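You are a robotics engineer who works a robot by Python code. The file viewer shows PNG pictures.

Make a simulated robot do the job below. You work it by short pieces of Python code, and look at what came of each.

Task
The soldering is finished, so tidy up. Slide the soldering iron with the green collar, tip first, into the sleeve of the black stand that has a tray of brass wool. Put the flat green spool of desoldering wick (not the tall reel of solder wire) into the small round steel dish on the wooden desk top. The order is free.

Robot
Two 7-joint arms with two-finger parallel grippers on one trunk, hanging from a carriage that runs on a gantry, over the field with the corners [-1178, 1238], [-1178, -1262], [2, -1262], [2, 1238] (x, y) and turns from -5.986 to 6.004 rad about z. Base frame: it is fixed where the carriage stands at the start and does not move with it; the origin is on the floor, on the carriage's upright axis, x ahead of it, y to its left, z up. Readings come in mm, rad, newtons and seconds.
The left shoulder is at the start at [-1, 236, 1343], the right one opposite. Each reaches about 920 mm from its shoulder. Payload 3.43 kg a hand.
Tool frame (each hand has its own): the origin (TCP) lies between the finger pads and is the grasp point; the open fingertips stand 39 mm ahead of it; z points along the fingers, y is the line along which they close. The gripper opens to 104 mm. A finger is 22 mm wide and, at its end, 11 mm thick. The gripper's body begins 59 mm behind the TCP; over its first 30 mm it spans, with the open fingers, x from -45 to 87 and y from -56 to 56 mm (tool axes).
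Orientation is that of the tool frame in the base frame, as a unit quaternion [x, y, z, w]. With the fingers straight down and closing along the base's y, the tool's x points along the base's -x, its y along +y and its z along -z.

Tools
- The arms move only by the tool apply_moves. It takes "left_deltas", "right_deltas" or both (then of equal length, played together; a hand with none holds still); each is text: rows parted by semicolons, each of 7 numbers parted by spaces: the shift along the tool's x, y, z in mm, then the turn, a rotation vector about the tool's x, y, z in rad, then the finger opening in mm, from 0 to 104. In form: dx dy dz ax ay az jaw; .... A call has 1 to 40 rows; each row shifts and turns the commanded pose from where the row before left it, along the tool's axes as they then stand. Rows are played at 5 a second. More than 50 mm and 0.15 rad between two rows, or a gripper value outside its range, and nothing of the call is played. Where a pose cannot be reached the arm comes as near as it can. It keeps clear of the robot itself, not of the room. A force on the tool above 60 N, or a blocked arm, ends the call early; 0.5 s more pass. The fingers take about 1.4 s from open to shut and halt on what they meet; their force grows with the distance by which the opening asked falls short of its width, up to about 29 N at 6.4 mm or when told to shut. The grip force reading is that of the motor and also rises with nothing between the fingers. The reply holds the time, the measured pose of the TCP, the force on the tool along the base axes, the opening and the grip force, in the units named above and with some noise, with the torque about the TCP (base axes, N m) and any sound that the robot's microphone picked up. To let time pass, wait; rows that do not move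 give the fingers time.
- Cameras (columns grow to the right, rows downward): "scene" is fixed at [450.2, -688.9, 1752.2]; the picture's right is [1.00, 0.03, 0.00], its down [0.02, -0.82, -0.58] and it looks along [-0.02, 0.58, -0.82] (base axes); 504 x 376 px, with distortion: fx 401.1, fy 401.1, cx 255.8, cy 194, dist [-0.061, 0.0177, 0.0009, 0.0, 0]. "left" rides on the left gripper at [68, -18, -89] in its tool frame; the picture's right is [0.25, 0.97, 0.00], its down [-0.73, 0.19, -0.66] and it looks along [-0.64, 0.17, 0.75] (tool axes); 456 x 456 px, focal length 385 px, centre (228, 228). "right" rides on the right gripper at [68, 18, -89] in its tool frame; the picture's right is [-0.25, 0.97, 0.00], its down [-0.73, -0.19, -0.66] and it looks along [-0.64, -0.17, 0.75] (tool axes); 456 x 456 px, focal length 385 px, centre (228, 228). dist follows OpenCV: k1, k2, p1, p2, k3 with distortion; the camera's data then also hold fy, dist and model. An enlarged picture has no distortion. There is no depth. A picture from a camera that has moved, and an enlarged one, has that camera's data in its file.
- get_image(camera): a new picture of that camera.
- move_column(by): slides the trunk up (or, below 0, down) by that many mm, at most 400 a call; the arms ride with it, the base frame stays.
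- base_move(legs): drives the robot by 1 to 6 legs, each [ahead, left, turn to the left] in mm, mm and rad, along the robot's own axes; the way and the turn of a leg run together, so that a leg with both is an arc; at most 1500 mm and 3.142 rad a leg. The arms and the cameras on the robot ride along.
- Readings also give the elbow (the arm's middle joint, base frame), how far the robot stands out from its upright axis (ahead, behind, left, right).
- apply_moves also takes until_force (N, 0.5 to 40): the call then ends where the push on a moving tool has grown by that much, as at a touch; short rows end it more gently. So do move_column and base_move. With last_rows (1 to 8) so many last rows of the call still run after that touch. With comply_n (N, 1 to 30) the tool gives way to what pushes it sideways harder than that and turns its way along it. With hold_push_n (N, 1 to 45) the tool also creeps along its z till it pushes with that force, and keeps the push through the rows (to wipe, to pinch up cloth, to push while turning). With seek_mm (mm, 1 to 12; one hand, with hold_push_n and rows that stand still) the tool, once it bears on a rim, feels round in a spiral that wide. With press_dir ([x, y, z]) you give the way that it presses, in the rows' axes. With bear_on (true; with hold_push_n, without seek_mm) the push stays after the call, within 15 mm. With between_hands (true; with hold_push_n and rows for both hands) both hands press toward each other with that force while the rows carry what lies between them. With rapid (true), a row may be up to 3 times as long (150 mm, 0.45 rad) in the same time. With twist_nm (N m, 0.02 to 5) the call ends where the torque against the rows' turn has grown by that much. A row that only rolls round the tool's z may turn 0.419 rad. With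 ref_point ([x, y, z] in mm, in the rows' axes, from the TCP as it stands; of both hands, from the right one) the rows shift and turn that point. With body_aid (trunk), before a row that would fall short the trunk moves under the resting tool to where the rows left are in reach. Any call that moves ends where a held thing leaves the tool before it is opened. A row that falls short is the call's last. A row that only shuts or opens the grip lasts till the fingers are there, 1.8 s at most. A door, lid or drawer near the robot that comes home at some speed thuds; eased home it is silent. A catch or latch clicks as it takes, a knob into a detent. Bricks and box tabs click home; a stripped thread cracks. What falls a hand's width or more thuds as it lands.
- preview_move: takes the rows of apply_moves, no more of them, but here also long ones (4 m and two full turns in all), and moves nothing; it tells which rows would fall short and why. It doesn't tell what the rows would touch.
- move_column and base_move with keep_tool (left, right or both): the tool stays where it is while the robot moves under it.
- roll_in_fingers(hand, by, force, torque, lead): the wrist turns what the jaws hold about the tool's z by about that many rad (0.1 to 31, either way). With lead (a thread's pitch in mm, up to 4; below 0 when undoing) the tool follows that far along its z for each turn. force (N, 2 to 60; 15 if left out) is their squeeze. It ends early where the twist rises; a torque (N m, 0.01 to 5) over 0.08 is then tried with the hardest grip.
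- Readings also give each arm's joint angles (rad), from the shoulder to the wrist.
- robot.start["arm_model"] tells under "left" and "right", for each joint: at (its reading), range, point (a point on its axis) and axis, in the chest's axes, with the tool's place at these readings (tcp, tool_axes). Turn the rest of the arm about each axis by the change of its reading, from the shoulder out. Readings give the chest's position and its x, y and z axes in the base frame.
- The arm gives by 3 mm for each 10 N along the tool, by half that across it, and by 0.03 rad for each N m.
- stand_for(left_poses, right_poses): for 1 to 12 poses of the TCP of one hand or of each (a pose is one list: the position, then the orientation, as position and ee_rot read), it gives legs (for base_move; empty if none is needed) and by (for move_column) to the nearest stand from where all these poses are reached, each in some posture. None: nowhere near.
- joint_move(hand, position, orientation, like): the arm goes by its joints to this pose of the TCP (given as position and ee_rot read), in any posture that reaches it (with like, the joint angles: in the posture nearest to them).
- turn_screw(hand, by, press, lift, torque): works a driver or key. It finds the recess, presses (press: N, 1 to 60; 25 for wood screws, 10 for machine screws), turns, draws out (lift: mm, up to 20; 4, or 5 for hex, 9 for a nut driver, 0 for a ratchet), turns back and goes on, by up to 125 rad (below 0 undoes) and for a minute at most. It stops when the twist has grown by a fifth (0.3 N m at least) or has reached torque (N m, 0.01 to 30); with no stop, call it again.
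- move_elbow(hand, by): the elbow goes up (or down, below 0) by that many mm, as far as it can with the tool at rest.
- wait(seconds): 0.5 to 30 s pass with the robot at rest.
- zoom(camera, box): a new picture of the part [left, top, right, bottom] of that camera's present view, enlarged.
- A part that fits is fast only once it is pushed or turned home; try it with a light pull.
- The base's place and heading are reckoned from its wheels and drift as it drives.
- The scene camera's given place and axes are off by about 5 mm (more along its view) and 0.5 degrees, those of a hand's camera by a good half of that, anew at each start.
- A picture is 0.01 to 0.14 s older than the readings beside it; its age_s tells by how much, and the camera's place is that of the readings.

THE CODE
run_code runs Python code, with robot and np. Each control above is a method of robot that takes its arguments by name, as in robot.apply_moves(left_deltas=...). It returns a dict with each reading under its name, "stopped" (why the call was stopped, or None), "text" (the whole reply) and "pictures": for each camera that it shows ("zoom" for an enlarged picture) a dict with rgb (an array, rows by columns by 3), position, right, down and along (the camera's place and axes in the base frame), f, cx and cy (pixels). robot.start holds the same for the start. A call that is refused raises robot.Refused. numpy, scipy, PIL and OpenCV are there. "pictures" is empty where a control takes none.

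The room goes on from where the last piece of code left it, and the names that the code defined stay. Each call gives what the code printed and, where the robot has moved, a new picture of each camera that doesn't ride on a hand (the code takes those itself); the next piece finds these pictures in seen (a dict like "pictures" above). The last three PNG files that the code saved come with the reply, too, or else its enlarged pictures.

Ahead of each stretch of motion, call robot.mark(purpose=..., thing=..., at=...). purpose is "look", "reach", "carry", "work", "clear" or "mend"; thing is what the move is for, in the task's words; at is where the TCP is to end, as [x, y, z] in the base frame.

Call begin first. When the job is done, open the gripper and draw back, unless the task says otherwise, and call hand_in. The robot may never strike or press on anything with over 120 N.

Request:
begin()

```text
The code runs in /workdir/runs/start0.
t: 0.0
left_position: [545.3, 183.6, 1128.3]
left_ee_rot: [0.0, 1.0, 0.0, 0.001]
left_wrist_force: [-0.6, -0.5, 0.8]
left_ft_torque: [-0.02, -0.05, 0.01]
left_gripper_width: 103.7
left_grip_force: 0.0
left_joint angles: [-0.094, 0.206, 1.229, 0.623, 1.848, 2.859, 1.944]
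left_elbow: [196.1, 217.1, 1198.2]
right_position: [298.7, -518.9, 1008.7]
right_ee_rot: [0.0, 1.0, -0.001, 0.0]
right_wrist_force: [0.6, 0.7, 0.2]
right_ft_torque: [0.03, -0.02, -0.01]
right_gripper_width: 103.9
right_grip_force: 0.1
right_joint angles: [0.757, -0.461, 1.124, 1.356, 1.974, 2.721, 1.216]
right_elbow: [42.0, -274.3, 1095.5]
trunk travel left (down, up): [-356.0, 284.0]
robot x, y, heading: [1.9, -1.0, -0.003]
stands out: [606.0, 141.0, 313.0, 586.0]
chest position: [-1.4, -0.8, 1342.4]
chest axes: [[1.0, 0.0, 0.0], [0.0, 1.0, 0.0], [0.0, 0.0, 1.0]]
at 0 s; pictures: scene
```

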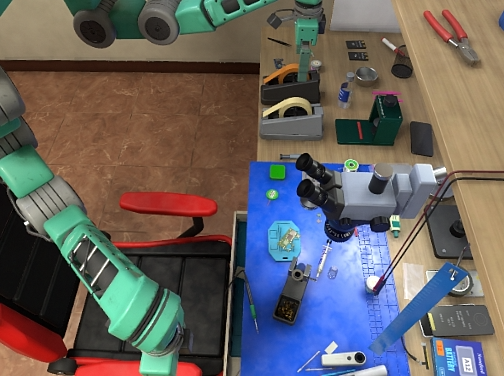

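```python
from PIL import Image
import json
print(robot.start.keys())
print({k:v for k,v in robot.start['pictures']['scene'].items() if k!='rgb'})
print(robot.start['arm_model'])
def save(p,name,s=1):
    im=Image.fromarray(np.asarray(p['rgb']).astype('uint8'))
    if s!=1: im=im.resize((int(im.width*s),int(im.height*s)),Image.LANCZOS)
    im.save(name)
save(robot.start['pictures']['scene'],'s0.png',2.5)
z1=robot.zoom(camera='scene',box=[220,240,340,350])['pictures']['zoom']
print({k:v for k,v in z1.items() if k!='rgb'},z1['rgb'].shape)
save(z1,'z1.png',2)
z2=robot.zoom(camera='scene',box=[250,140,400,250])['pictures']['zoom']
save(z2,'z2.png',2)
```

```text
dict_keys(['stopped', 'text', 't', 'left_position', 'left_ee_rot', 'left_wrist_force', 'left_ft_torque', 'left_gripper_width', 'left_grip_force', 'left_joint angles', 'left_elbow', 'right_position', 'right_ee_rot', 'right_wrist_force', 'right_ft_torque', 'right_gripper_width', 'right_grip_force', 'right_joint angles', 'right_elbow', 'trunk travel left (down, up)', 'robot x, y, heading', 'stands out', 'chest position', 'chest axes', 'pictures', 'arm_model'])
{'position': array([ 450.2, -688.9, 1752.2]), 'right': array([0.9996, 0.0271, 0.    ]), 'down': array([ 0.0221, -0.8164, -0.5771]), 'along': array([-0.0156,  0.5769, -0.8167]), 'f': 401.1, 'cx': 255.8, 'cy': 194.0, 'fy': 401.1, 'dist': array([-0.061 ,  0.0177,  0.0009,  0.    ,  0.    ]), 'model': 'radial', 'age_s': 0.035}
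{'left': {'at': [-0.09495, 0.20682, 1.22958, 0.62343, 1.84865, 2.85815, 1.9436], 'range': [[-1.8675, 1.8675], [-1.15192, 2.16421], [-0.45379, 1.65806], [0.03491, 2.56563], [-2.86234, 2.86234], [-2.86234, 2.86234], [-3.00197, 3.00197]], 'point': [[0.0, 235.9, 102.8], [0.0, 235.9, 0.0], [33.1, 232.8, -158.2], [197.6, 217.1, -142.7], [321.0, 205.3, -119.2], [546.1, 183.9, 1.1], [546.1, 183.9, -68.9]], 'axis': [[0.0, 0.0, 1.0], [-0.0948, -0.9955, 0.0], [-0.0948, -0.9955, 0.0], [-0.0948, -0.9955, 0.0], [-0.8788, 0.0837, -0.4697], [-0.8064, 0.3154, 0.5002], [0.0, -0.0001, 1.0]], 'slides': [False, False, False, False, False, False, False], 'tcp': [546.1, 183.9, -213.4], 'tool_axes': [[-1.0, 0.0001, 0.0], [0.0001, 1.0, 0.0001], [0.0, 0.0001, -1.0]]}, 'right': {'at': [0.75747, -0.46007, 1.12364, 1.35664, 1.97432, 2.72079, 1.21684], 'range': [[-1.8675, 1.8675], [-1.15192, 2.16421], [-0.45379, 1.65806], [0.03491, 2.56563], [-2.86234, 2.86234], [-2.86234, 2.86234], [-3.00197, 3.00197]], 'point': [[0.0, -235.9, 102.8], [0.0, -235.9, 0.0], [-52.2, -186.6, -144.9], [41.7, -275.3, -249.2], [132.4, -361.1, -230.6], [300.0, -519.6, -119.3], [300.0, -519.6, -189.3]], 'axis': [[0.0, 0.0, -1.0], [-0.6871, -0.7266, 0.0], [-0.6871, -0.7266, 0.0], [-0.6871, -0.7266, 0.0], [0.6544, -0.6189, 0.4344], [0.8123, -0.3002, -0.5], [0.0002, -0.0001, -1.0]], 'slides': [False, False, False, False, False, False, False], 'tcp': [300.0, -519.6, -333.8], 'tool_axes': [[-1.0, 0.0001, -0.0002], [0.0001, 1.0, -0.0001], [0.0002, -0.0001, -1.0]]}}
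{'position': array([ 450.2, -688.9, 1752.2]), 'right': array([0.9996, 0.0271, 0.    ]), 'down': array([ 0.0221, -0.8164, -0.5771]), 'along': array([-0.0156,  0.5769, -0.8167]), 'f': 1353.1, 'cx': 169.3, 'cy': -155.5, 'age_s': 0.035} (376, 504, 3)
at 0 s; pictures: s0.png, z1.png, z2.png
```

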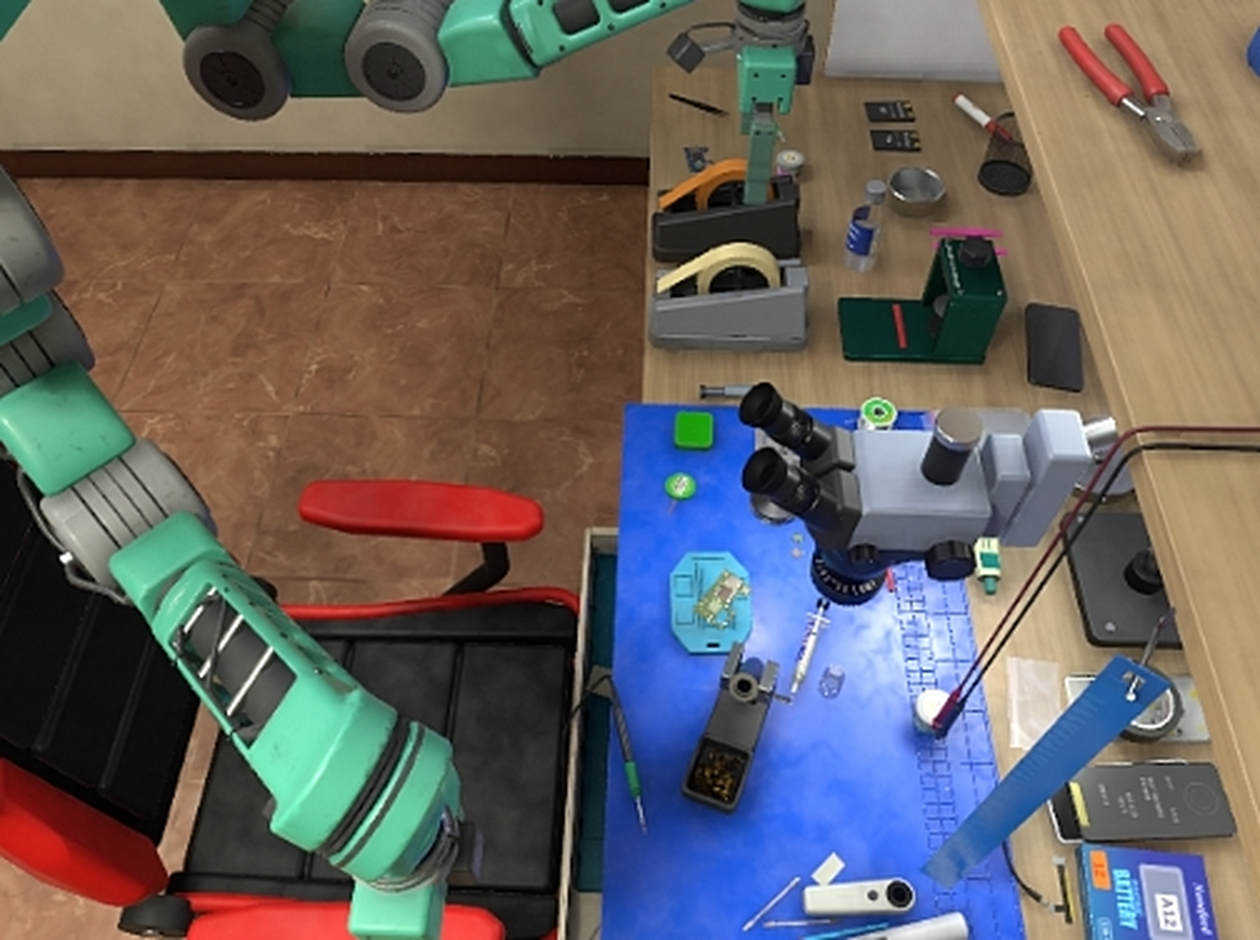

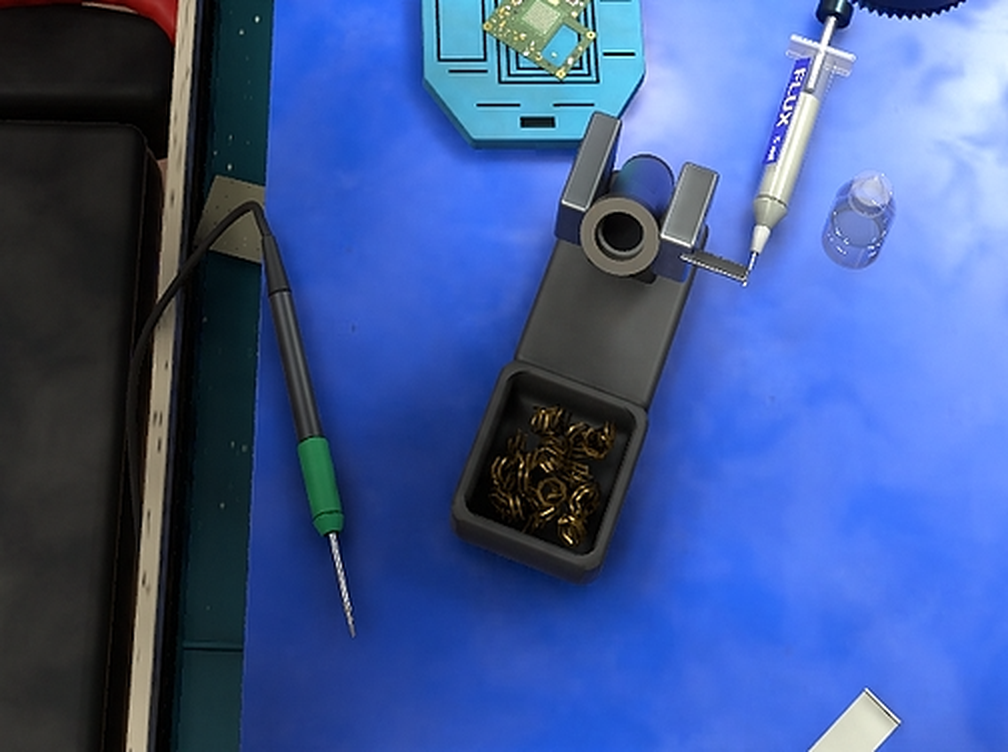

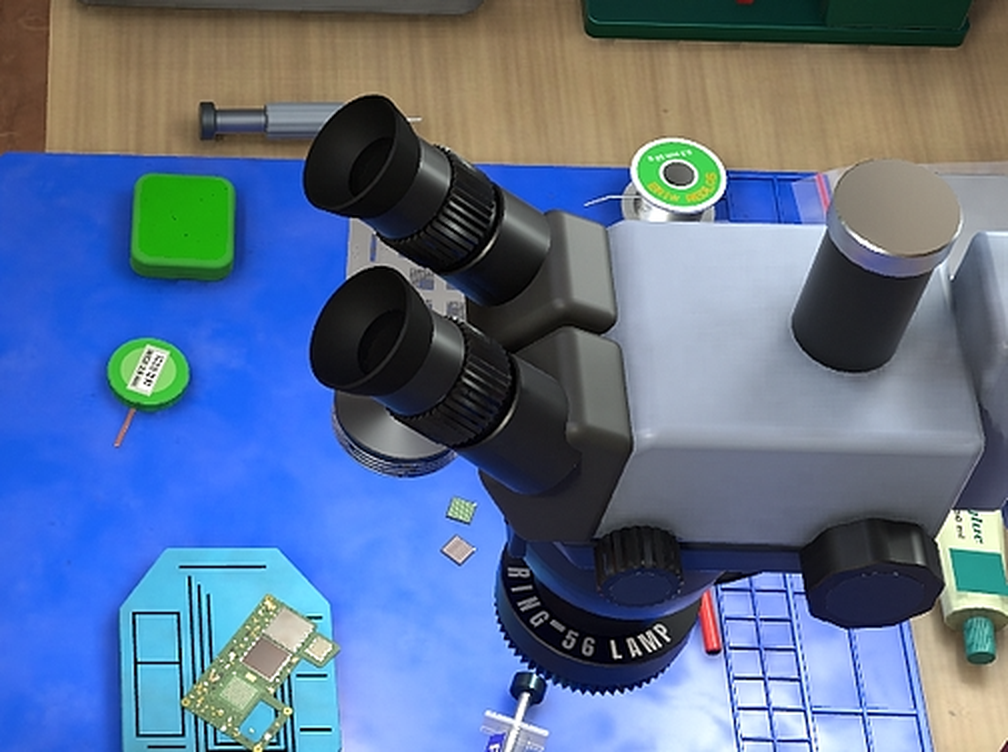

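```python
L0=robot.get_image(camera='left')['pictures']['left']
R0=robot.get_image(camera='right')['pictures']['right']
for p in (L0,R0): print({k:v for k,v in p.items() if k!='rgb'})
save(L0,'L0.png',2);save(R0,'R0.png',2)
z3=robot.zoom(camera='scene',box=[300,30,420,130])['pictures']['zoom']
save(z3,'z3.png',2)
```

```text
{'position': array([ 476.4,  165.6, 1218.3]), 'right': array([-2.542e-01,  9.671e-01, -1.000e-04]), 'down': array([0.7292, 0.1916, 0.657 ]), 'along': array([ 0.6354,  0.1669, -0.7539]), 'f': 384.6, 'cx': 228.0, 'cy': 228.0, 'age_s': 0.049}
{'position': array([ 231.6, -501.4, 1096. ]), 'right': array([ 0.2523,  0.9677, -0.0012]), 'down': array([ 0.7306, -0.1897,  0.6559]), 'along': array([ 0.6344, -0.1663, -0.7548]), 'f': 384.6, 'cx': 228.0, 'cy': 228.0, 'age_s': 0.053}
at 0 s; pictures: L0.png, R0.png, z3.png
```

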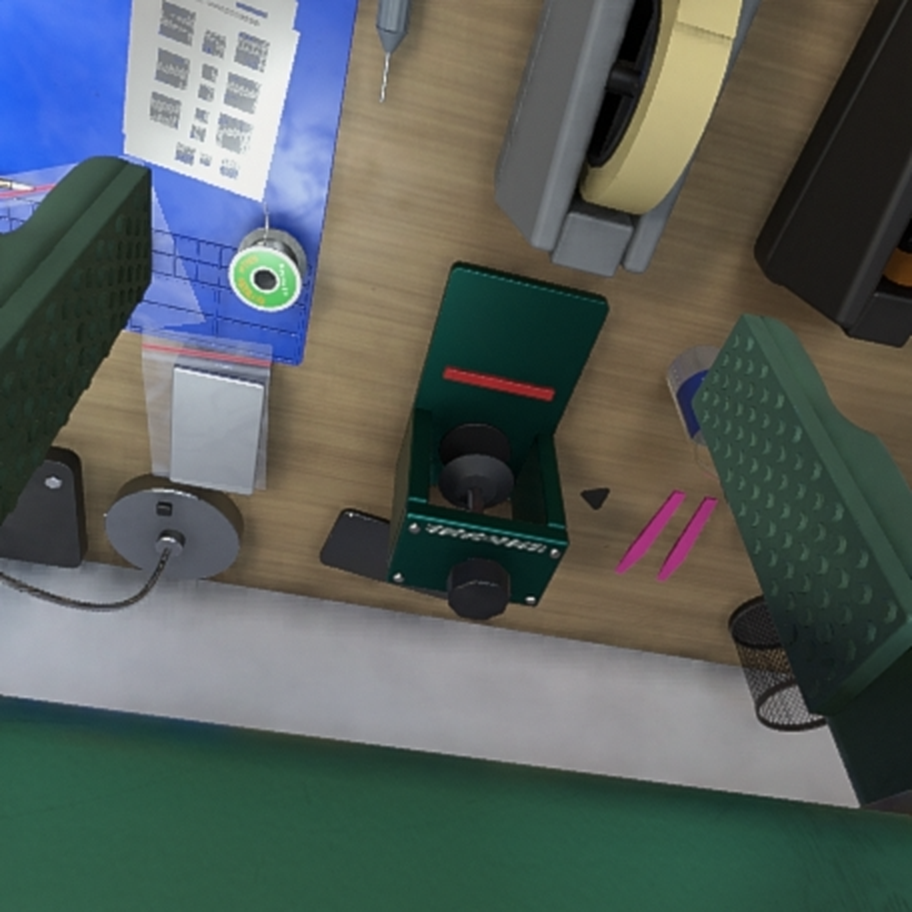

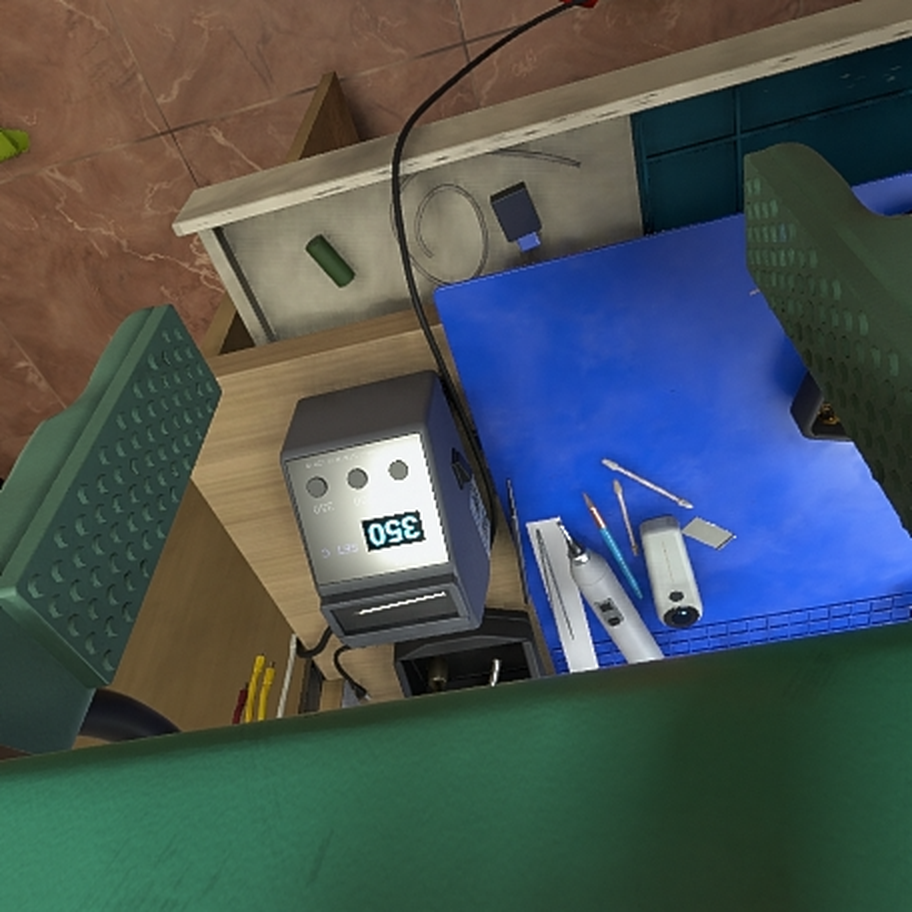

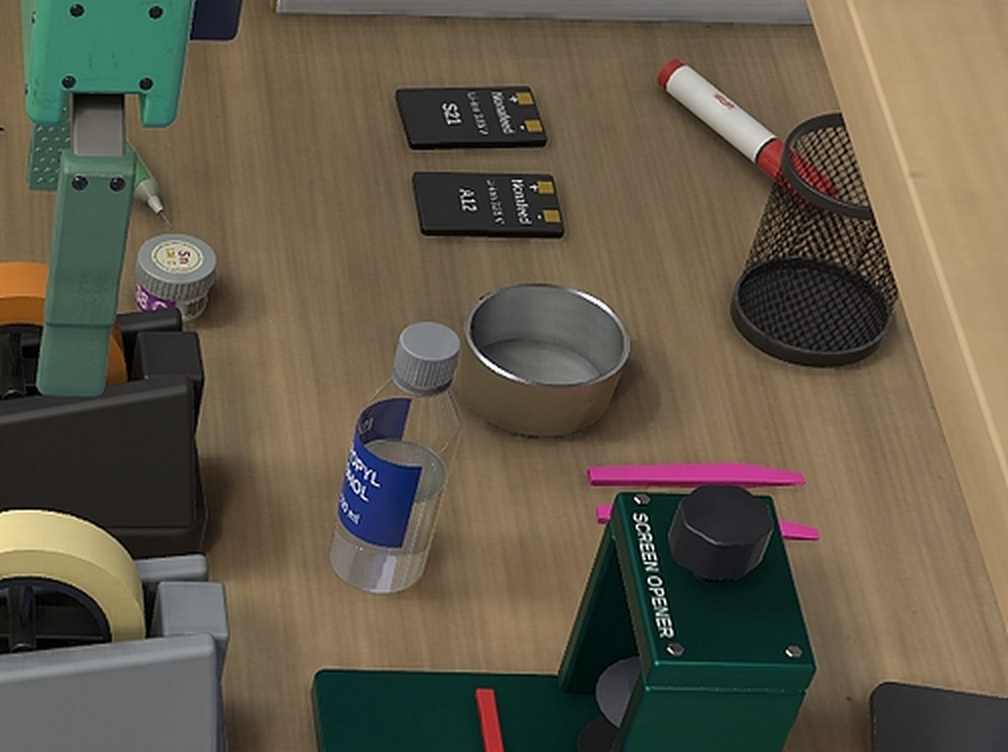

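```python
import cv2
from scipy.spatial.transform import Rotation as Rot
np.set_printoptions(precision=3,suppress=True)
def ray(p,u,v,s=1):
    # u,v in picture enlarged by s
    u=(u+0.5)/s-0.5; v=(v+0.5)/s-0.5
    if 'dist' in p and p.get('dist') is not None:
        K=np.array([[p['f'],0,p['cx']],[0,p.get('fy',p['f']),p['cy']],[0,0,1.]])
        x,y=cv2.undistortPoints(np.array([[[u,v]]],float),K,np.array(p['dist'],float))[0,0]
    else:
        x=(u-p['cx'])/p['f'];y=(v-p['cy'])/p['f']
    d=np.array(p['along'])+x*np.array(p['right'])+y*np.array(p['down'])
    return np.array(p['position'],float),d/np.linalg.norm(d)
def tri(*rs):
    A=np.zeros((3,3));b=np.zeros(3)
    for o,d in rs:
        M=np.eye(3)-np.outer(d,d);A+=M;b+=M@o
    x=np.linalg.solve(A,b)
    return x,[round(float(np.linalg.norm(np.cross(x-o,d))),1) for o,d in rs]
def onz(r,z):
    o,d=r;return o+d*(z-o[2])/d[2]
def proj(p,X,s=1):
    X=np.atleast_2d(X)-p['position']
    x=X@p['right'];y=X@p['down'];z=X@p['along']
    x=x/z;y=y/z
    if p.get('dist') is not None:
        k1,k2,p1,p2,k3=p['dist'];r2=x*x+y*y
        f=1+k1*r2+k2*r2*r2+k3*r2**3
        x,y=x*f+2*p1*x*y+p2*(r2+2*x*x),y*f+p1*(r2+2*y*y)+2*p2*x*y
    return (np.stack([x*p['f']+p['cx'],y*p['f']+p['cy']],1)+0.5)*s-0.5
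S0=robot.start['pictures']['scene']
print('reel top',tri(ray(L0,265,278,2),ray(z2,678,174,2)))
print('iron tip',tri(ray(R0,752,292,2),ray(z1,353,636,2)))
print('needle tip',tri(ray(L0,381,101,2),ray(z2,421,119,2)))
print('pink',tri(ray(L0,712,498,2),ray(z3,590,473,2)),tri(ray(L0,663,578,2),ray(z3,804,477,2)))
print('opener screw',tri(ray(L0,555,552,2),ray(z3,641,498,2)),tri(ray(L0,398,577,2),ray(z3,794,652,2)))
z4=robot.zoom(camera='scene',box=[280,316,360,376])['pictures']['zoom'];save(z4,'z4.png',2)
z5=robot.zoom(camera='right',box=[280,200,400,320])['pictures']['zoom'];save(z5,'z5.png',2)
z6=robot.zoom(camera='scene',box=[266,250,330,298])['pictures']['zoom'];save(z6,'z6.png',2)
```

```text
reel top (array([725.653, 109.8  , 791.233]), [0.2, 0.2])
iron tip (array([ 447.503, -407.128,  760.393]), [2.0, 2.0])
needle tip (array([612.377, 158.436, 770.308]), [1.0, 1.0])
pink (array([850.908, 481.845, 763.997]), [1.1, 1.1]) (array([962.737, 491.354, 756.02 ]), [0.9, 0.9])
opener screw (array([821.859, 322.554, 884.791]), [1.2, 1.2]) (array([872.537, 229.389, 883.759]), [0.7, 0.7])
at 0 s; pictures: z4.png, z5.png, z6.png
```

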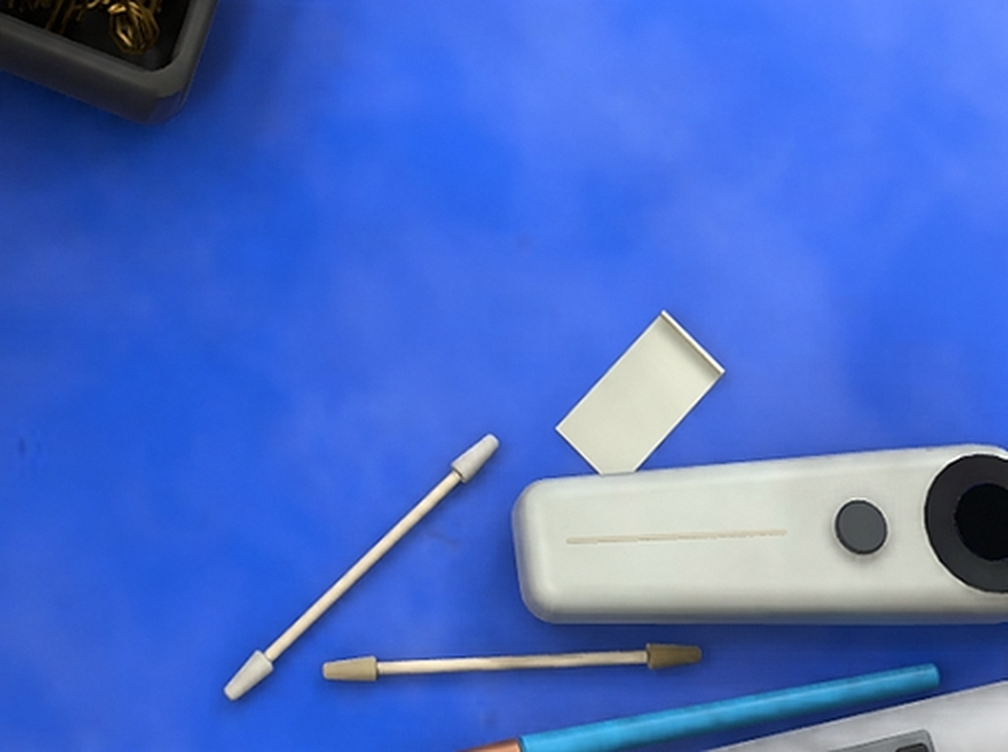

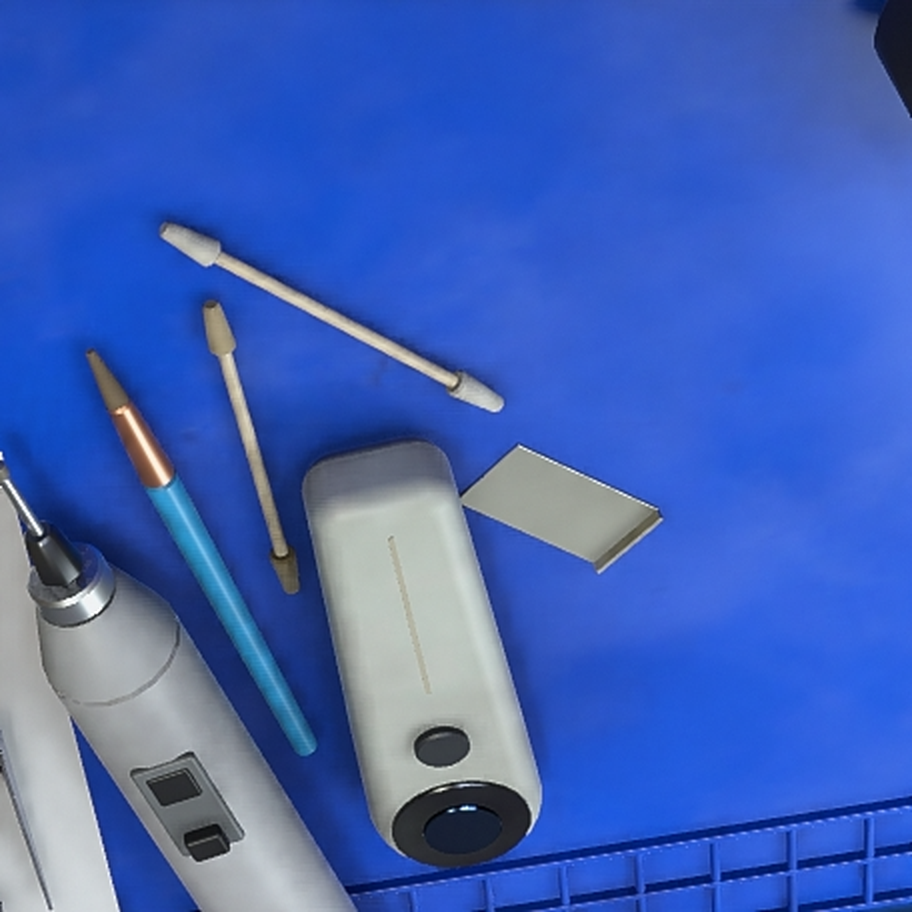

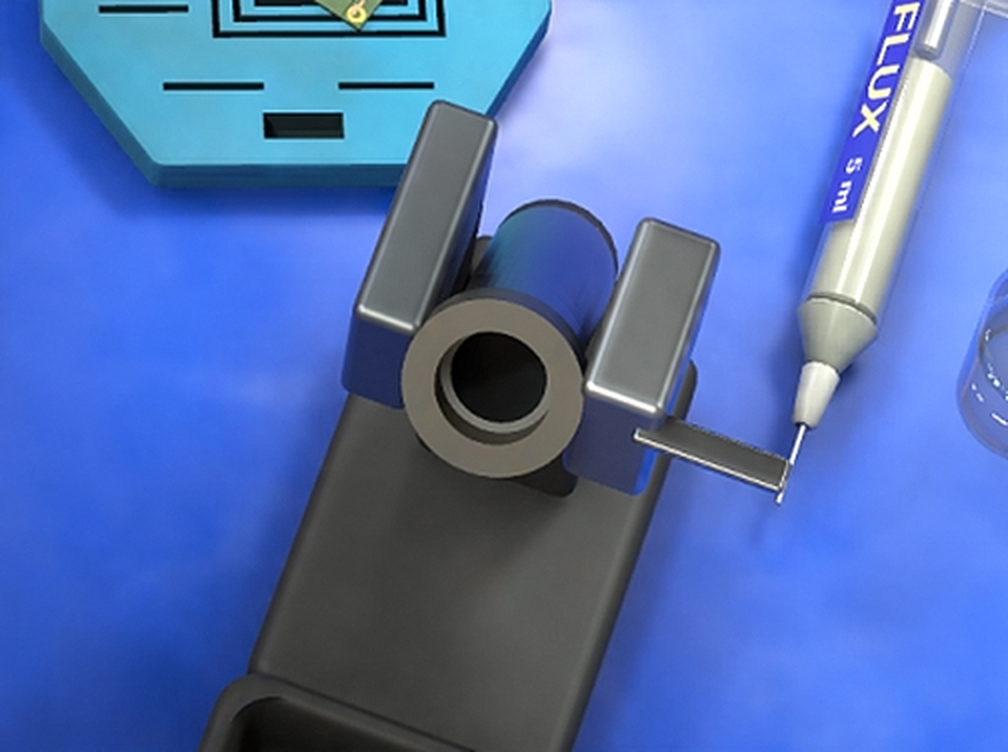

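```python
for n,a,b in [('swab1a',(227,695),(164,229)),('swab1b',(495,439),(502,405)),('swab2a',(323,670),(211,303)),('swab2b',(702,654),(291,592)),('blade1',(556,429),(519,445)),('blade2',(663,311),(661,515)),('blade3',(725,371),(599,571)),('btn',(861,526),(441,747))]:
    print(n,tri(ray(z4,*a,2),ray(z5,*b,2)))
zm=755
for n,p,uv,z in [('tip',z1,(353,636),zm+4),('collar front',z1,(330,530),zm+7),('collar back',z1,(312,440),zm+7),('handle end',z1,(281,292),zm+6),('relief',z1,(267,236),zm+6),
  ('wick',z2,(148,371),zm+8),('gbox',z2,(184,220),zm+15),('dish',z3,(548,334),zm+30),('dishb',z3,(540,385),zm),('bottlecap',z3,(428,340),zm+120),('bottleb',z3,(380,555),zm),
  ('mouth',z6,(492,388),zm+80),('tray a',z1,(452,520),zm+20),('tray b',z1,(595,570),zm+20),('tray c',z1,(650,405),zm+20),('tray d',z1,(505,360),zm+20)]:
    print(n,onz(ray(p,*uv,2),z))
z7=robot.zoom(camera='scene',box=[222,262,286,340])['pictures']['zoom'];save(z7,'z7.png',2)
z8=robot.zoom(camera='scene',box=[250,178,298,214])['pictures']['zoom'];save(z8,'z8.png',2)
z9=robot.zoom(camera='right',box=[340,120,456,236])['pictures']['zoom'];save(z9,'z9.png',2)
```

```text
swab1a (array([ 541.98 , -492.281,  756.773]), [1.2, 1.2])
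swab1b (array([ 596.414, -443.614,  754.392]), [1.1, 1.1])
swab2a (array([ 560.573, -487.092,  755.533]), [1.2, 1.2])
swab2b (array([ 633.282, -481.995,  754.884]), [1.0, 1.0])
blade1 (array([ 608.807, -441.001,  752.437]), [1.2, 1.2])
blade2 (array([ 631.68 , -418.275,  752.993]), [1.5, 1.5])
blade3 (array([ 642.853, -429.387,  753.509]), [1.2, 1.2])
btn (array([ 662.954, -461.476,  770.032]), [1.1, 1.1])
tip [ 447.532 -404.651  759.   ]
collar front [ 438.172 -367.513  762.   ]
collar back [ 430.451 -333.856  762.   ]
handle end [ 416.495 -275.134  761.   ]
relief [ 410.085 -252.045  761.   ]
wick [480.647  10.911 763.   ]
gbox [496.991  93.092 770.   ]
dish [836.861 565.45  785.   ]
dishb [839.094 562.446 755.   ]
bottlecap [744.269 442.826 875.   ]
bottleb [742.249 429.843 755.   ]
mouth [ 541.128 -281.308  835.   ]
tray a [ 482.535 -366.885  775.   ]
tray b [ 533.976 -383.584  775.   ]
tray c [ 556.14  -321.762  775.   ]
tray d [ 502.288 -305.746  775.   ]
at 0 s; pictures: z7.png, z8.png, z9.png
```

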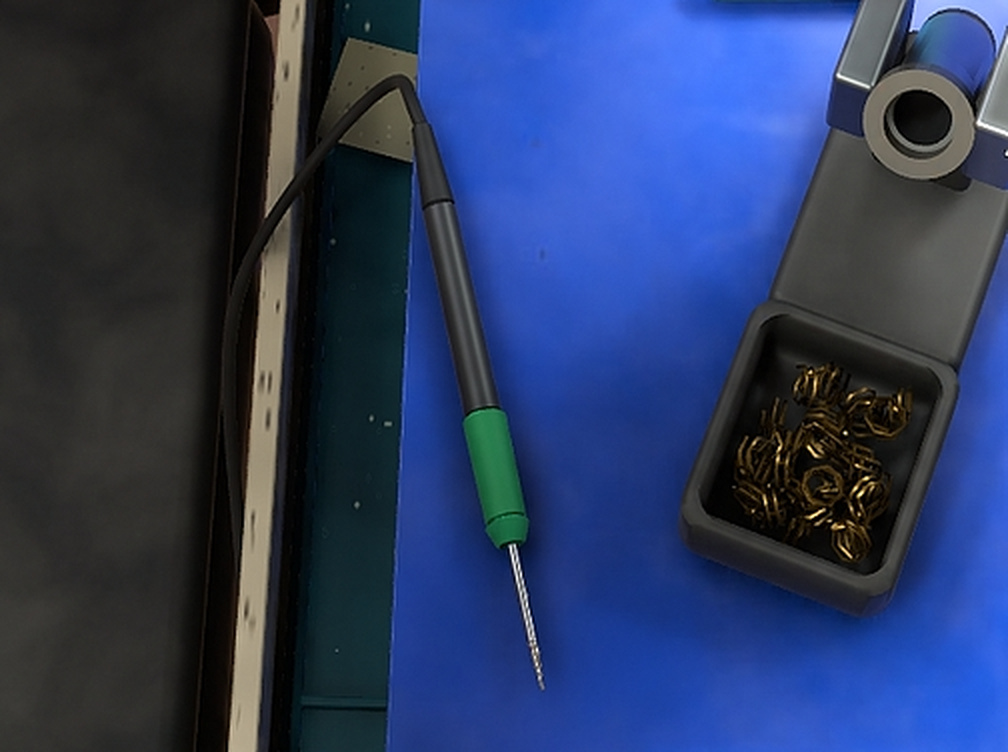

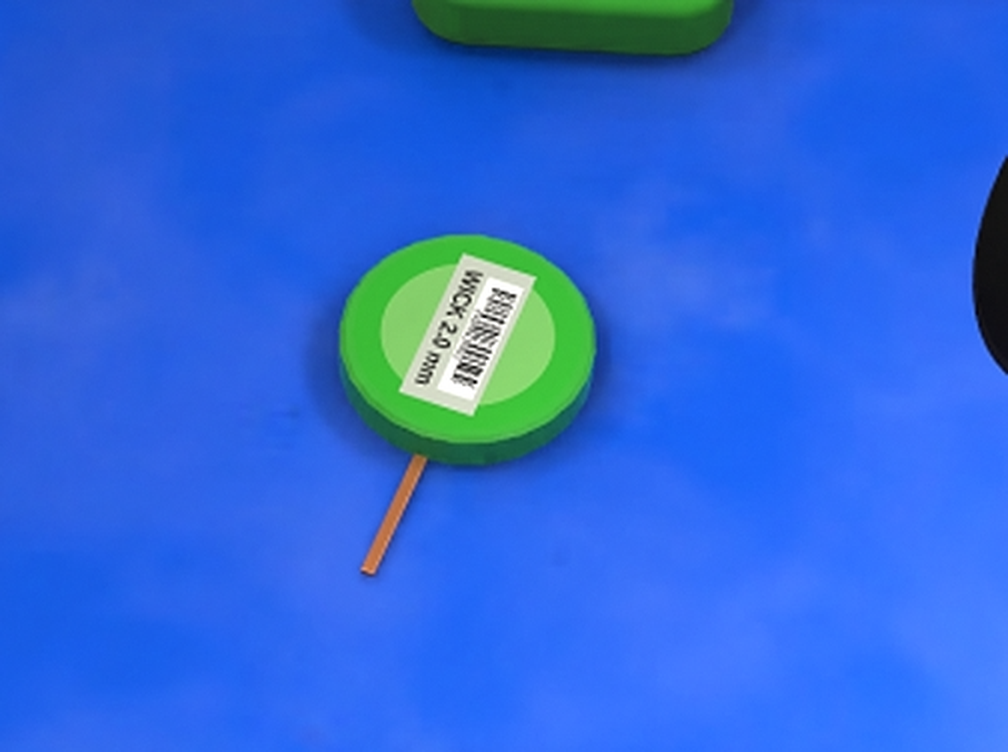

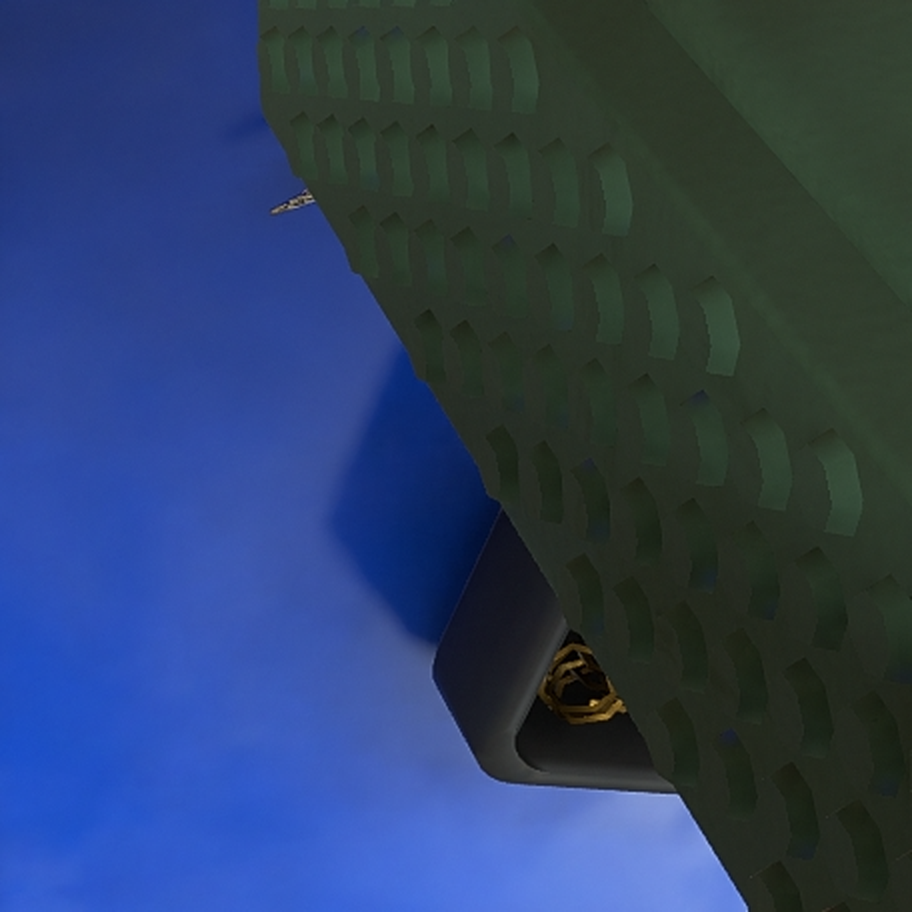

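```python
from scipy.spatial.transform import Slerp
from scipy.interpolate import CubicSpline, PchipInterpolator
def Rtool(head,tilt=0,roll=0):
    # head: heading (deg) of -x_tool ; tilt: fingers lean toward that heading
    R0_=np.diag([-1.,1,-1])
    return Rot.from_euler('z',head,degrees=True)*Rot.from_euler('y',-tilt,degrees=True)*Rot.from_euler('x',roll,degrees=True)*Rot.from_matrix(R0_)
print(Rtool(0,20).as_matrix())
def rows_from(poses,jaws):
    out=[]
    for (p0,r0),(p1,r1),j in zip(poses[:-1],poses[1:],jaws):
        d=r0.inv().apply(p1-p0);a=(r0.inv()*r1).as_rotvec()
        out.append(' '.join(['%.2f'%x for x in d]+['%.5f'%x for x in a]+['%.1f'%j]))
    return '; '.join(out)
def pose(r,h): return np.array(r[h+'_position'],float),Rot.from_quat(r[h+'_ee_rot'])
p0,r0=pose(robot.start,'right')
for tilt in (0,15,25):
    Rg=Rtool(-76.5,tilt);pg=np.array([425,-312,757])-Rg.apply([0,0,37])
    Ri=Rtool(71,tilt-50);pi=np.array([541,-281,835])-55*np.array([np.cos(1.24)*.643,np.sin(1.24)*.643,-.766])-Ri.apply([0,0,37])
    rr=robot.preview_move(right_deltas=rows_from([(p0,r0),(pg+[0,0,80],Rg),(pg,Rg),(pg+[0,0,120],Rg),(pi+[-40,-70,80],Rtool(0,0)),(pi,Ri)],[40]*6))
    print(tilt,rr['text'])
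za=robot.zoom(camera='scene',box=[280,254,322,286])['pictures']['zoom'];save(za,'za.png',2)
zb=robot.zoom(camera='scene',box=[250,0,370,90])['pictures']['zoom'];save(zb,'zb.png',2)
zc=robot.zoom(camera='scene',box=[370,130,504,290])['pictures']['zoom'];save(zc,'zc.png',2)
```

```text
[[-0.94   0.     0.342]
 [ 0.     1.     0.   ]
 [-0.342  0.    -0.94 ]]
0 right hand would fall short: row 1, 2, 3, 4 (row 1: joint 7 at its end (1 is at the shoulder); short by 48.0 mm and 0.244 rad; another posture of the arm reaches the last pose; with body_aid the robot looks for a place from which the rows are in reach)
15 right hand would fall short: row 1, 2, 3, 4 (row 1: joint 7 at its end (1 is at the shoulder); short by 74.0 mm and 0.367 rad; another posture of the arm reaches the last pose; with body_aid the robot looks for a place from which the rows are in reach)
25 right hand would fall short: row 1, 2, 3, 4 (row 1: joint 7 at its end (1 is at the shoulder); short by 93.0 mm and 0.454 rad; another posture of the arm reaches the last pose; with body_aid the robot looks for a place from which the rows are in reach)
at 0 s; pictures: scene, za.png, zb.png, zc.png
```

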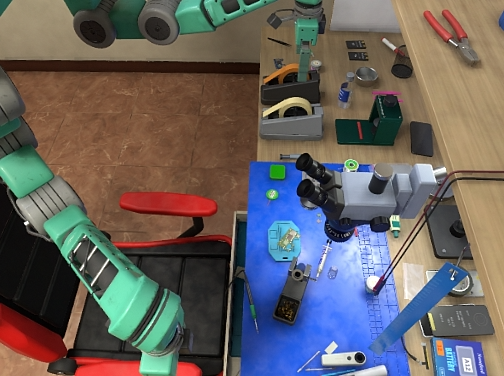

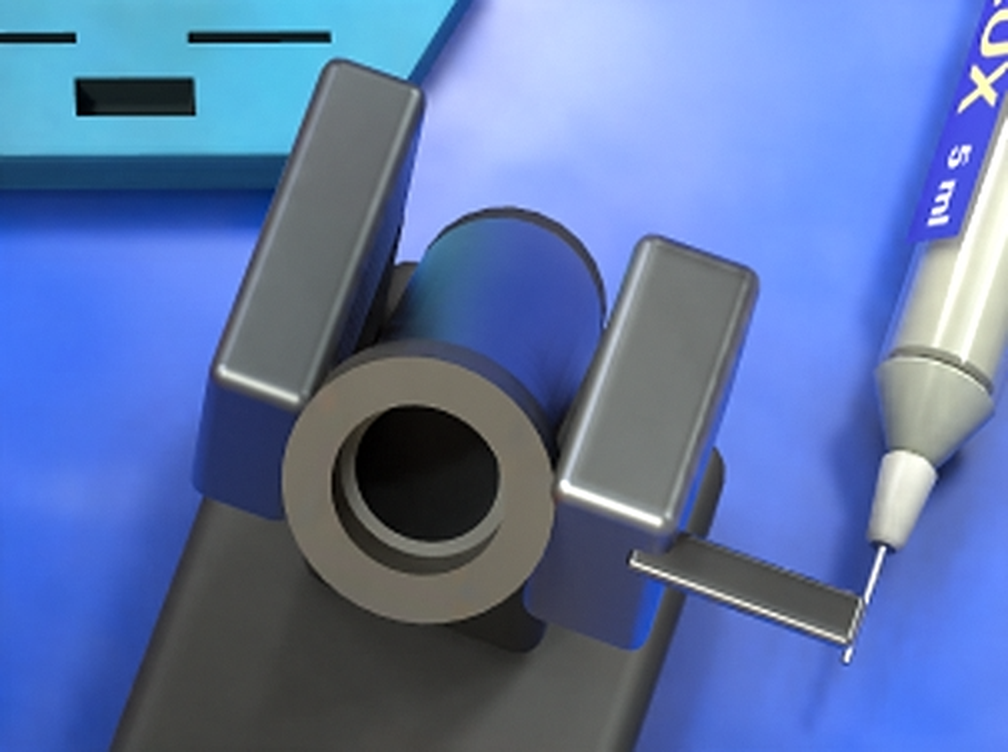

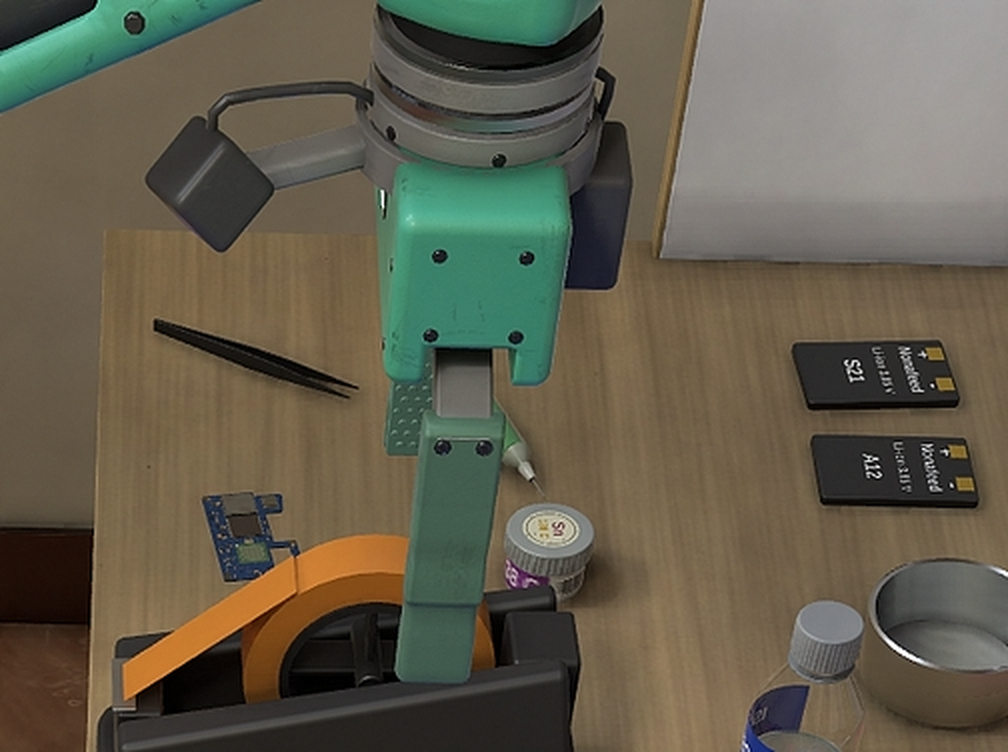

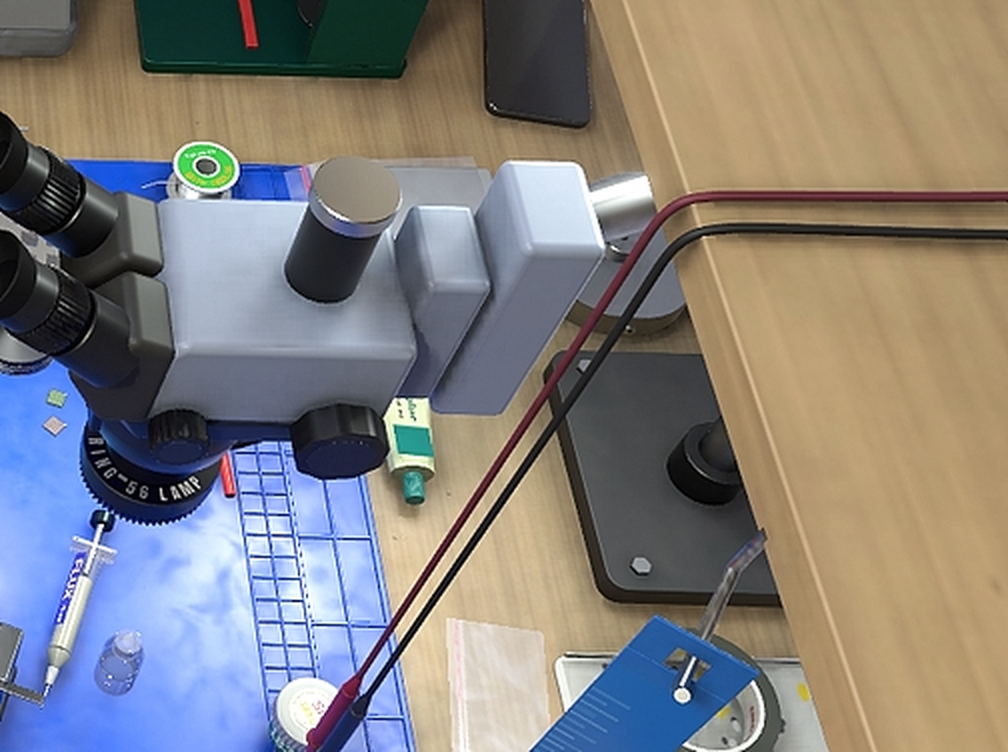

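```python
from scipy.optimize import least_squares
AM=robot.start['arm_model']
def fk(h,q,chest=np.array([-1.4,-0.8,1342.4]),yaw=0):
    m=AM[h];R=np.eye(3);t=np.zeros(3);pts=[]
    for i in range(7):
        p=np.array(m['point'][i]);a=np.array(m['axis'][i]);a=a/np.linalg.norm(a)
        pts.append(R@p+t)
        Ri=Rot.from_rotvec(a*(q[i]-m['at'][i])).as_matrix()
        t=t+R@(p-Ri@p);R=R@Ri
    tcp=R@np.array(m['tcp'])+t
    Rt=R@np.array(m['tool_axes']).T
    C=Rot.from_euler('z',yaw).as_matrix()
    return C@tcp+chest,Rot.from_matrix(C@Rt),np.array(pts)@C.T+chest
def ik(h,p,R,q0,chest=np.array([-1.4,-0.8,1342.4]),yaw=0):
    rg=np.array(AM[h]['range'])
    def f(q):
        pp,RR,_=fk(h,q,chest,yaw)
        return np.r_[pp-p,300*(RR*R.inv()).as_rotvec(),1.0*(q-q0)]
    s=least_squares(f,np.clip(q0,rg[:,0]+.031,rg[:,1]-.031),bounds=(rg[:,0]+.03,rg[:,1]-.03))
    return s.x,np.linalg.norm(s.fun[:6])
def track(h,poses,q0,chest=np.array([-1.4,-0.8,1342.4]),yaw=0,n=6):
    q=np.array(q0);out=[]
    for (a,ra),(b,rb) in zip(poses[:-1],poses[1:]):
        sl=Slerp([0,1],Rot.concatenate([ra,rb]));em=0
        for s in np.linspace(0,1,n+1)[1:]:
            q,e=ik(h,a+(b-a)*s,sl(s),q,chest,yaw);em=max(em,e)
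        out.append((q.copy(),round(em,1)))
    return out
qR=np.array(robot.start['right_joint angles'])
for dy,dz in ((0,0),(0,-120),(150,0),(150,-120),(250,-120)):
  for tilt in (0,20):
    off=np.array([0,dy,dz])
    Rg=Rtool(-76.5,tilt);pg=np.array([425,-312,757])-Rg.apply([0,0,37])
    Ri=Rtool(71,tilt-50);pi=np.array([541,-281,835])-55*np.array([np.cos(1.24)*.643,np.sin(1.24)*.643,-.766])-Ri.apply([0,0,37])
    o=track('right',[(p0+off,r0),(pg,Rg),(pi+[-40,-70,80],Rtool(0,0)),(pi,Ri)],qR,np.array([-1.4,-0.8,1342.4])+off)
    print(dy,dz,tilt,o[0],o[2])
```

```text
0 0 0 (array([ 0.245,  0.261, -0.228,  1.759,  2.016,  2.692,  2.972]), np.float64(106.8)) (array([-0.174,  0.691, -0.035,  0.817,  1.444,  2.408,  1.07 ]), np.float64(0.0))
0 0 20 (array([ 0.027,  0.23 , -0.228,  1.853,  1.565,  2.832,  2.972]), np.float64(143.6)) (array([-0.072,  0.53 , -0.007,  1.182,  1.715,  2.416,  0.937]), np.float64(0.0))
0 -120 0 (array([ 0.195,  0.254, -0.227,  1.965,  1.873,  2.832,  2.972]), np.float64(29.6)) (array([-0.174,  0.402,  1.059,  0.065,  1.378,  2.481,  0.978]), np.float64(0.0))
0 -120 20 (array([ 0.012,  0.218, -0.228,  2.043,  1.523,  2.832,  2.972]), np.float64(63.3)) (array([-0.072,  0.186,  1.257,  0.265,  1.71 ,  2.422,  0.931]), np.float64(0.0))
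150 0 0 (array([ 0.558,  0.353, -0.228,  1.563,  2.366,  2.257,  2.972]), np.float64(71.1)) (array([ 0.077,  0.752, -0.242,  0.994,  1.558,  2.133,  1.052]), np.float64(0.0))
150 0 20 (array([ 0.479,  0.234, -0.228,  1.78 ,  2.215,  2.18 ,  2.972]), np.float64(125.1)) (array([ 0.188,  0.661, -0.208,  1.242,  1.852,  2.178,  0.87 ]), np.float64(0.0))
150 -120 0 (array([ 0.491,  0.365, -0.225,  1.786,  2.139,  2.525,  2.972]), np.float64(7.2)) (array([0.077, 0.33 , 0.878, 0.439, 1.44 , 2.287, 0.845]), np.float64(0.0))
150 -120 20 (array([ 0.371,  0.271, -0.228,  1.966,  1.912,  2.464,  2.972]), np.float64(57.1)) (array([0.188, 0.263, 0.957, 0.579, 1.741, 2.33 , 0.717]), np.float64(0.0))
250 -120 0 (array([0.652, 0.313, 0.209, 1.311, 2.289, 2.318, 2.972]), np.float64(0.0)) (array([0.24 , 0.465, 0.614, 0.602, 1.534, 2.118, 0.817]), np.float64(0.0))
250 -120 20 (array([ 0.575,  0.362, -0.227,  1.819,  2.142,  2.214,  2.972]), np.float64(45.9)) (array([0.35 , 0.593, 0.289, 1.003, 1.746, 2.316, 0.543]), np.float64(0.0))
at 0 s; pictures: none, as the robot has not moved
```

```python
def Rins(head,elev,gt,roll):
    # tool orientation when the iron (gripped with tilt gt) points at heading head, elev deg down; rolled about the iron toward the robot
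    d=np.array([np.cos(np.radians(head))*np.cos(np.radians(elev)),np.sin(np.radians(head))*np.cos(np.radians(elev)),-np.sin(np.radians(elev))])
    return Rot.from_rotvec(-d*np.radians(roll))*Rtool(head,gt-elev),d
print(Rins(71,50,0,90)[0].as_matrix())
for dy,dz in ((280,-130),(330,-130),(380,-130),(330,-180),(380,-180)):
  for tilt in (0,10):
    off=np.array([0,dy,dz])
    Rg=Rtool(-76.5,tilt);pg=np.array([422,-300,754])-Rg.apply([0,0,39])
    Ri,d=Rins(71,50,tilt,55);pi=np.array([541,-281,835])-40*d-Ri.apply([0,0,34])
    P=[(p0+off,r0),(pg+[0,0,80],Rg),(pg,Rg),(pg+[0,0,100],Rg),(np.array([400,-340,950.]),Rtool(0,0)),(pi-90*d,Ri),(pi,Ri)]
    rr=robot.preview_move(right_deltas=rows_from([(a-off,b) for a,b in P],[40]*6))
    o=track('right',P,qR,np.array([-1.4,-0.8,1342.4])+off)
    print(dy,dz,tilt,rr['text']);print('   ',o[1],o[4],o[5])
zd=robot.zoom(camera='scene',box=[0,150,260,376])['pictures']['zoom'];save(zd,'zd.png',2)
```

```text
[[-0.209 -0.249  0.946]
 [-0.608 -0.724 -0.326]
 [ 0.766 -0.643  0.   ]]
280 -130 0 every row is in reach
    (array([0.681, 0.295, 0.324, 1.21 , 2.294, 2.31 , 2.948]), np.float64(0.0)) (array([ 0.578, -0.323,  0.832,  1.402,  2.574,  0.881,  0.712]), np.float64(0.0)) (array([ 0.443, -0.339,  0.716,  1.383,  2.354,  0.789,  1.017]), np.float64(0.0))
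280 -130 10 right hand would fall short: row 2 (row 2: joint 7 at its end (1 is at the shoulder); short by 9.0 mm and 0.0 rad; another posture of the arm reaches the last pose; with body_aid the robot looks for a place from which the rows are in reach)
    (array([ 0.638,  0.458, -0.228,  1.685,  2.218,  2.259,  2.972]), np.float64(11.8)) (array([ 0.641, -0.146,  0.622,  1.549,  2.757,  1.145,  0.415]), np.float64(0.0)) (array([ 0.511, -0.209,  0.536,  1.545,  2.648,  0.983,  0.646]), np.float64(0.0))
330 -130 0 every row is in reach
    (array([0.749, 0.425, 0.294, 1.055, 2.354, 2.218, 2.94 ]), np.float64(0.0)) (array([ 0.67 , -0.172,  0.729,  1.355,  2.703,  0.855,  0.596]), np.float64(0.0)) (array([ 0.546, -0.217,  0.629,  1.352,  2.505,  0.736,  0.884]), np.float64(0.0))
330 -130 10 every row is in reach
    (array([ 0.71 ,  0.549, -0.228,  1.549,  2.289,  2.163,  2.972]), np.float64(8.6)) (array([0.726, 0.206, 0.123, 1.734, 2.832, 1.187, 0.31 ]), np.float64(0.1)) (array([0.608, 0.116, 0.059, 1.735, 2.755, 1.009, 0.509]), np.float64(0.0))
380 -130 0 every row is in reach
    (array([0.808, 0.595, 0.227, 0.878, 2.424, 2.101, 2.95 ]), np.float64(0.0)) (array([ 0.75 , -0.017,  0.631,  1.285,  2.82 ,  0.826,  0.494]), np.float64(0.0)) (array([ 0.637, -0.085,  0.549,  1.296,  2.65 ,  0.691,  0.756]), np.float64(0.0))
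380 -130 10 right hand would fall short: row 5, 6 (row 5: joint 5 at its end (1 is at the shoulder); short by 3.0 mm and 0.052 rad; another posture of the arm reaches the last pose; with body_aid the robot looks for a place from which the rows are in reach)
    (array([ 0.776,  0.657, -0.228,  1.386,  2.358,  2.063,  2.972]), np.float64(7.9)) (array([ 0.774,  0.486, -0.227,  1.79 ,  2.832,  1.188,  0.285]), np.float64(14.0)) (array([ 0.685,  0.352, -0.228,  1.773,  2.832,  0.991,  0.43 ]), np.float64(12.6))
330 -180 0 every row is in reach
    (array([0.749, 0.457, 0.291, 1.145, 2.212, 2.426, 2.799]), np.float64(0.0)) (array([ 0.67 , -0.196,  0.879,  1.322,  2.69 ,  0.963,  0.537]), np.float64(0.0)) (array([ 0.546, -0.269,  0.787,  1.345,  2.525,  0.842,  0.79 ]), np.float64(0.0))
330 -180 10 every row is in reach
    (array([0.704, 0.279, 0.409, 1.244, 2.233, 2.242, 2.94 ]), np.float64(0.0)) (array([ 0.727, -0.119,  0.896,  1.287,  2.832,  1.188,  0.309]), np.float64(0.0)) (array([ 0.608, -0.226,  0.822,  1.333,  2.75 ,  1.032,  0.499]), np.float64(0.0))
380 -180 0 every row is in reach
    (array([0.808, 0.604, 0.252, 0.961, 2.306, 2.291, 2.833]), np.float64(0.0)) (array([ 0.75 , -0.017,  0.732,  1.286,  2.796,  0.946,  0.445]), np.float64(0.0)) (array([ 0.637, -0.112,  0.658,  1.321,  2.658,  0.813,  0.67 ]), np.float64(0.0))
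380 -180 10 every row is in reach
    (array([0.77 , 0.411, 0.369, 1.098, 2.303, 2.146, 2.941]), np.float64(0.0)) (array([ 0.79 ,  0.539, -0.211,  1.83 ,  2.832,  1.314,  0.217]), np.float64(5.6)) (array([ 0.693,  0.403, -0.246,  1.86 ,  2.816,  1.133,  0.362]), np.float64(4.4))
at 0 s; pictures: scene, zd.png
```

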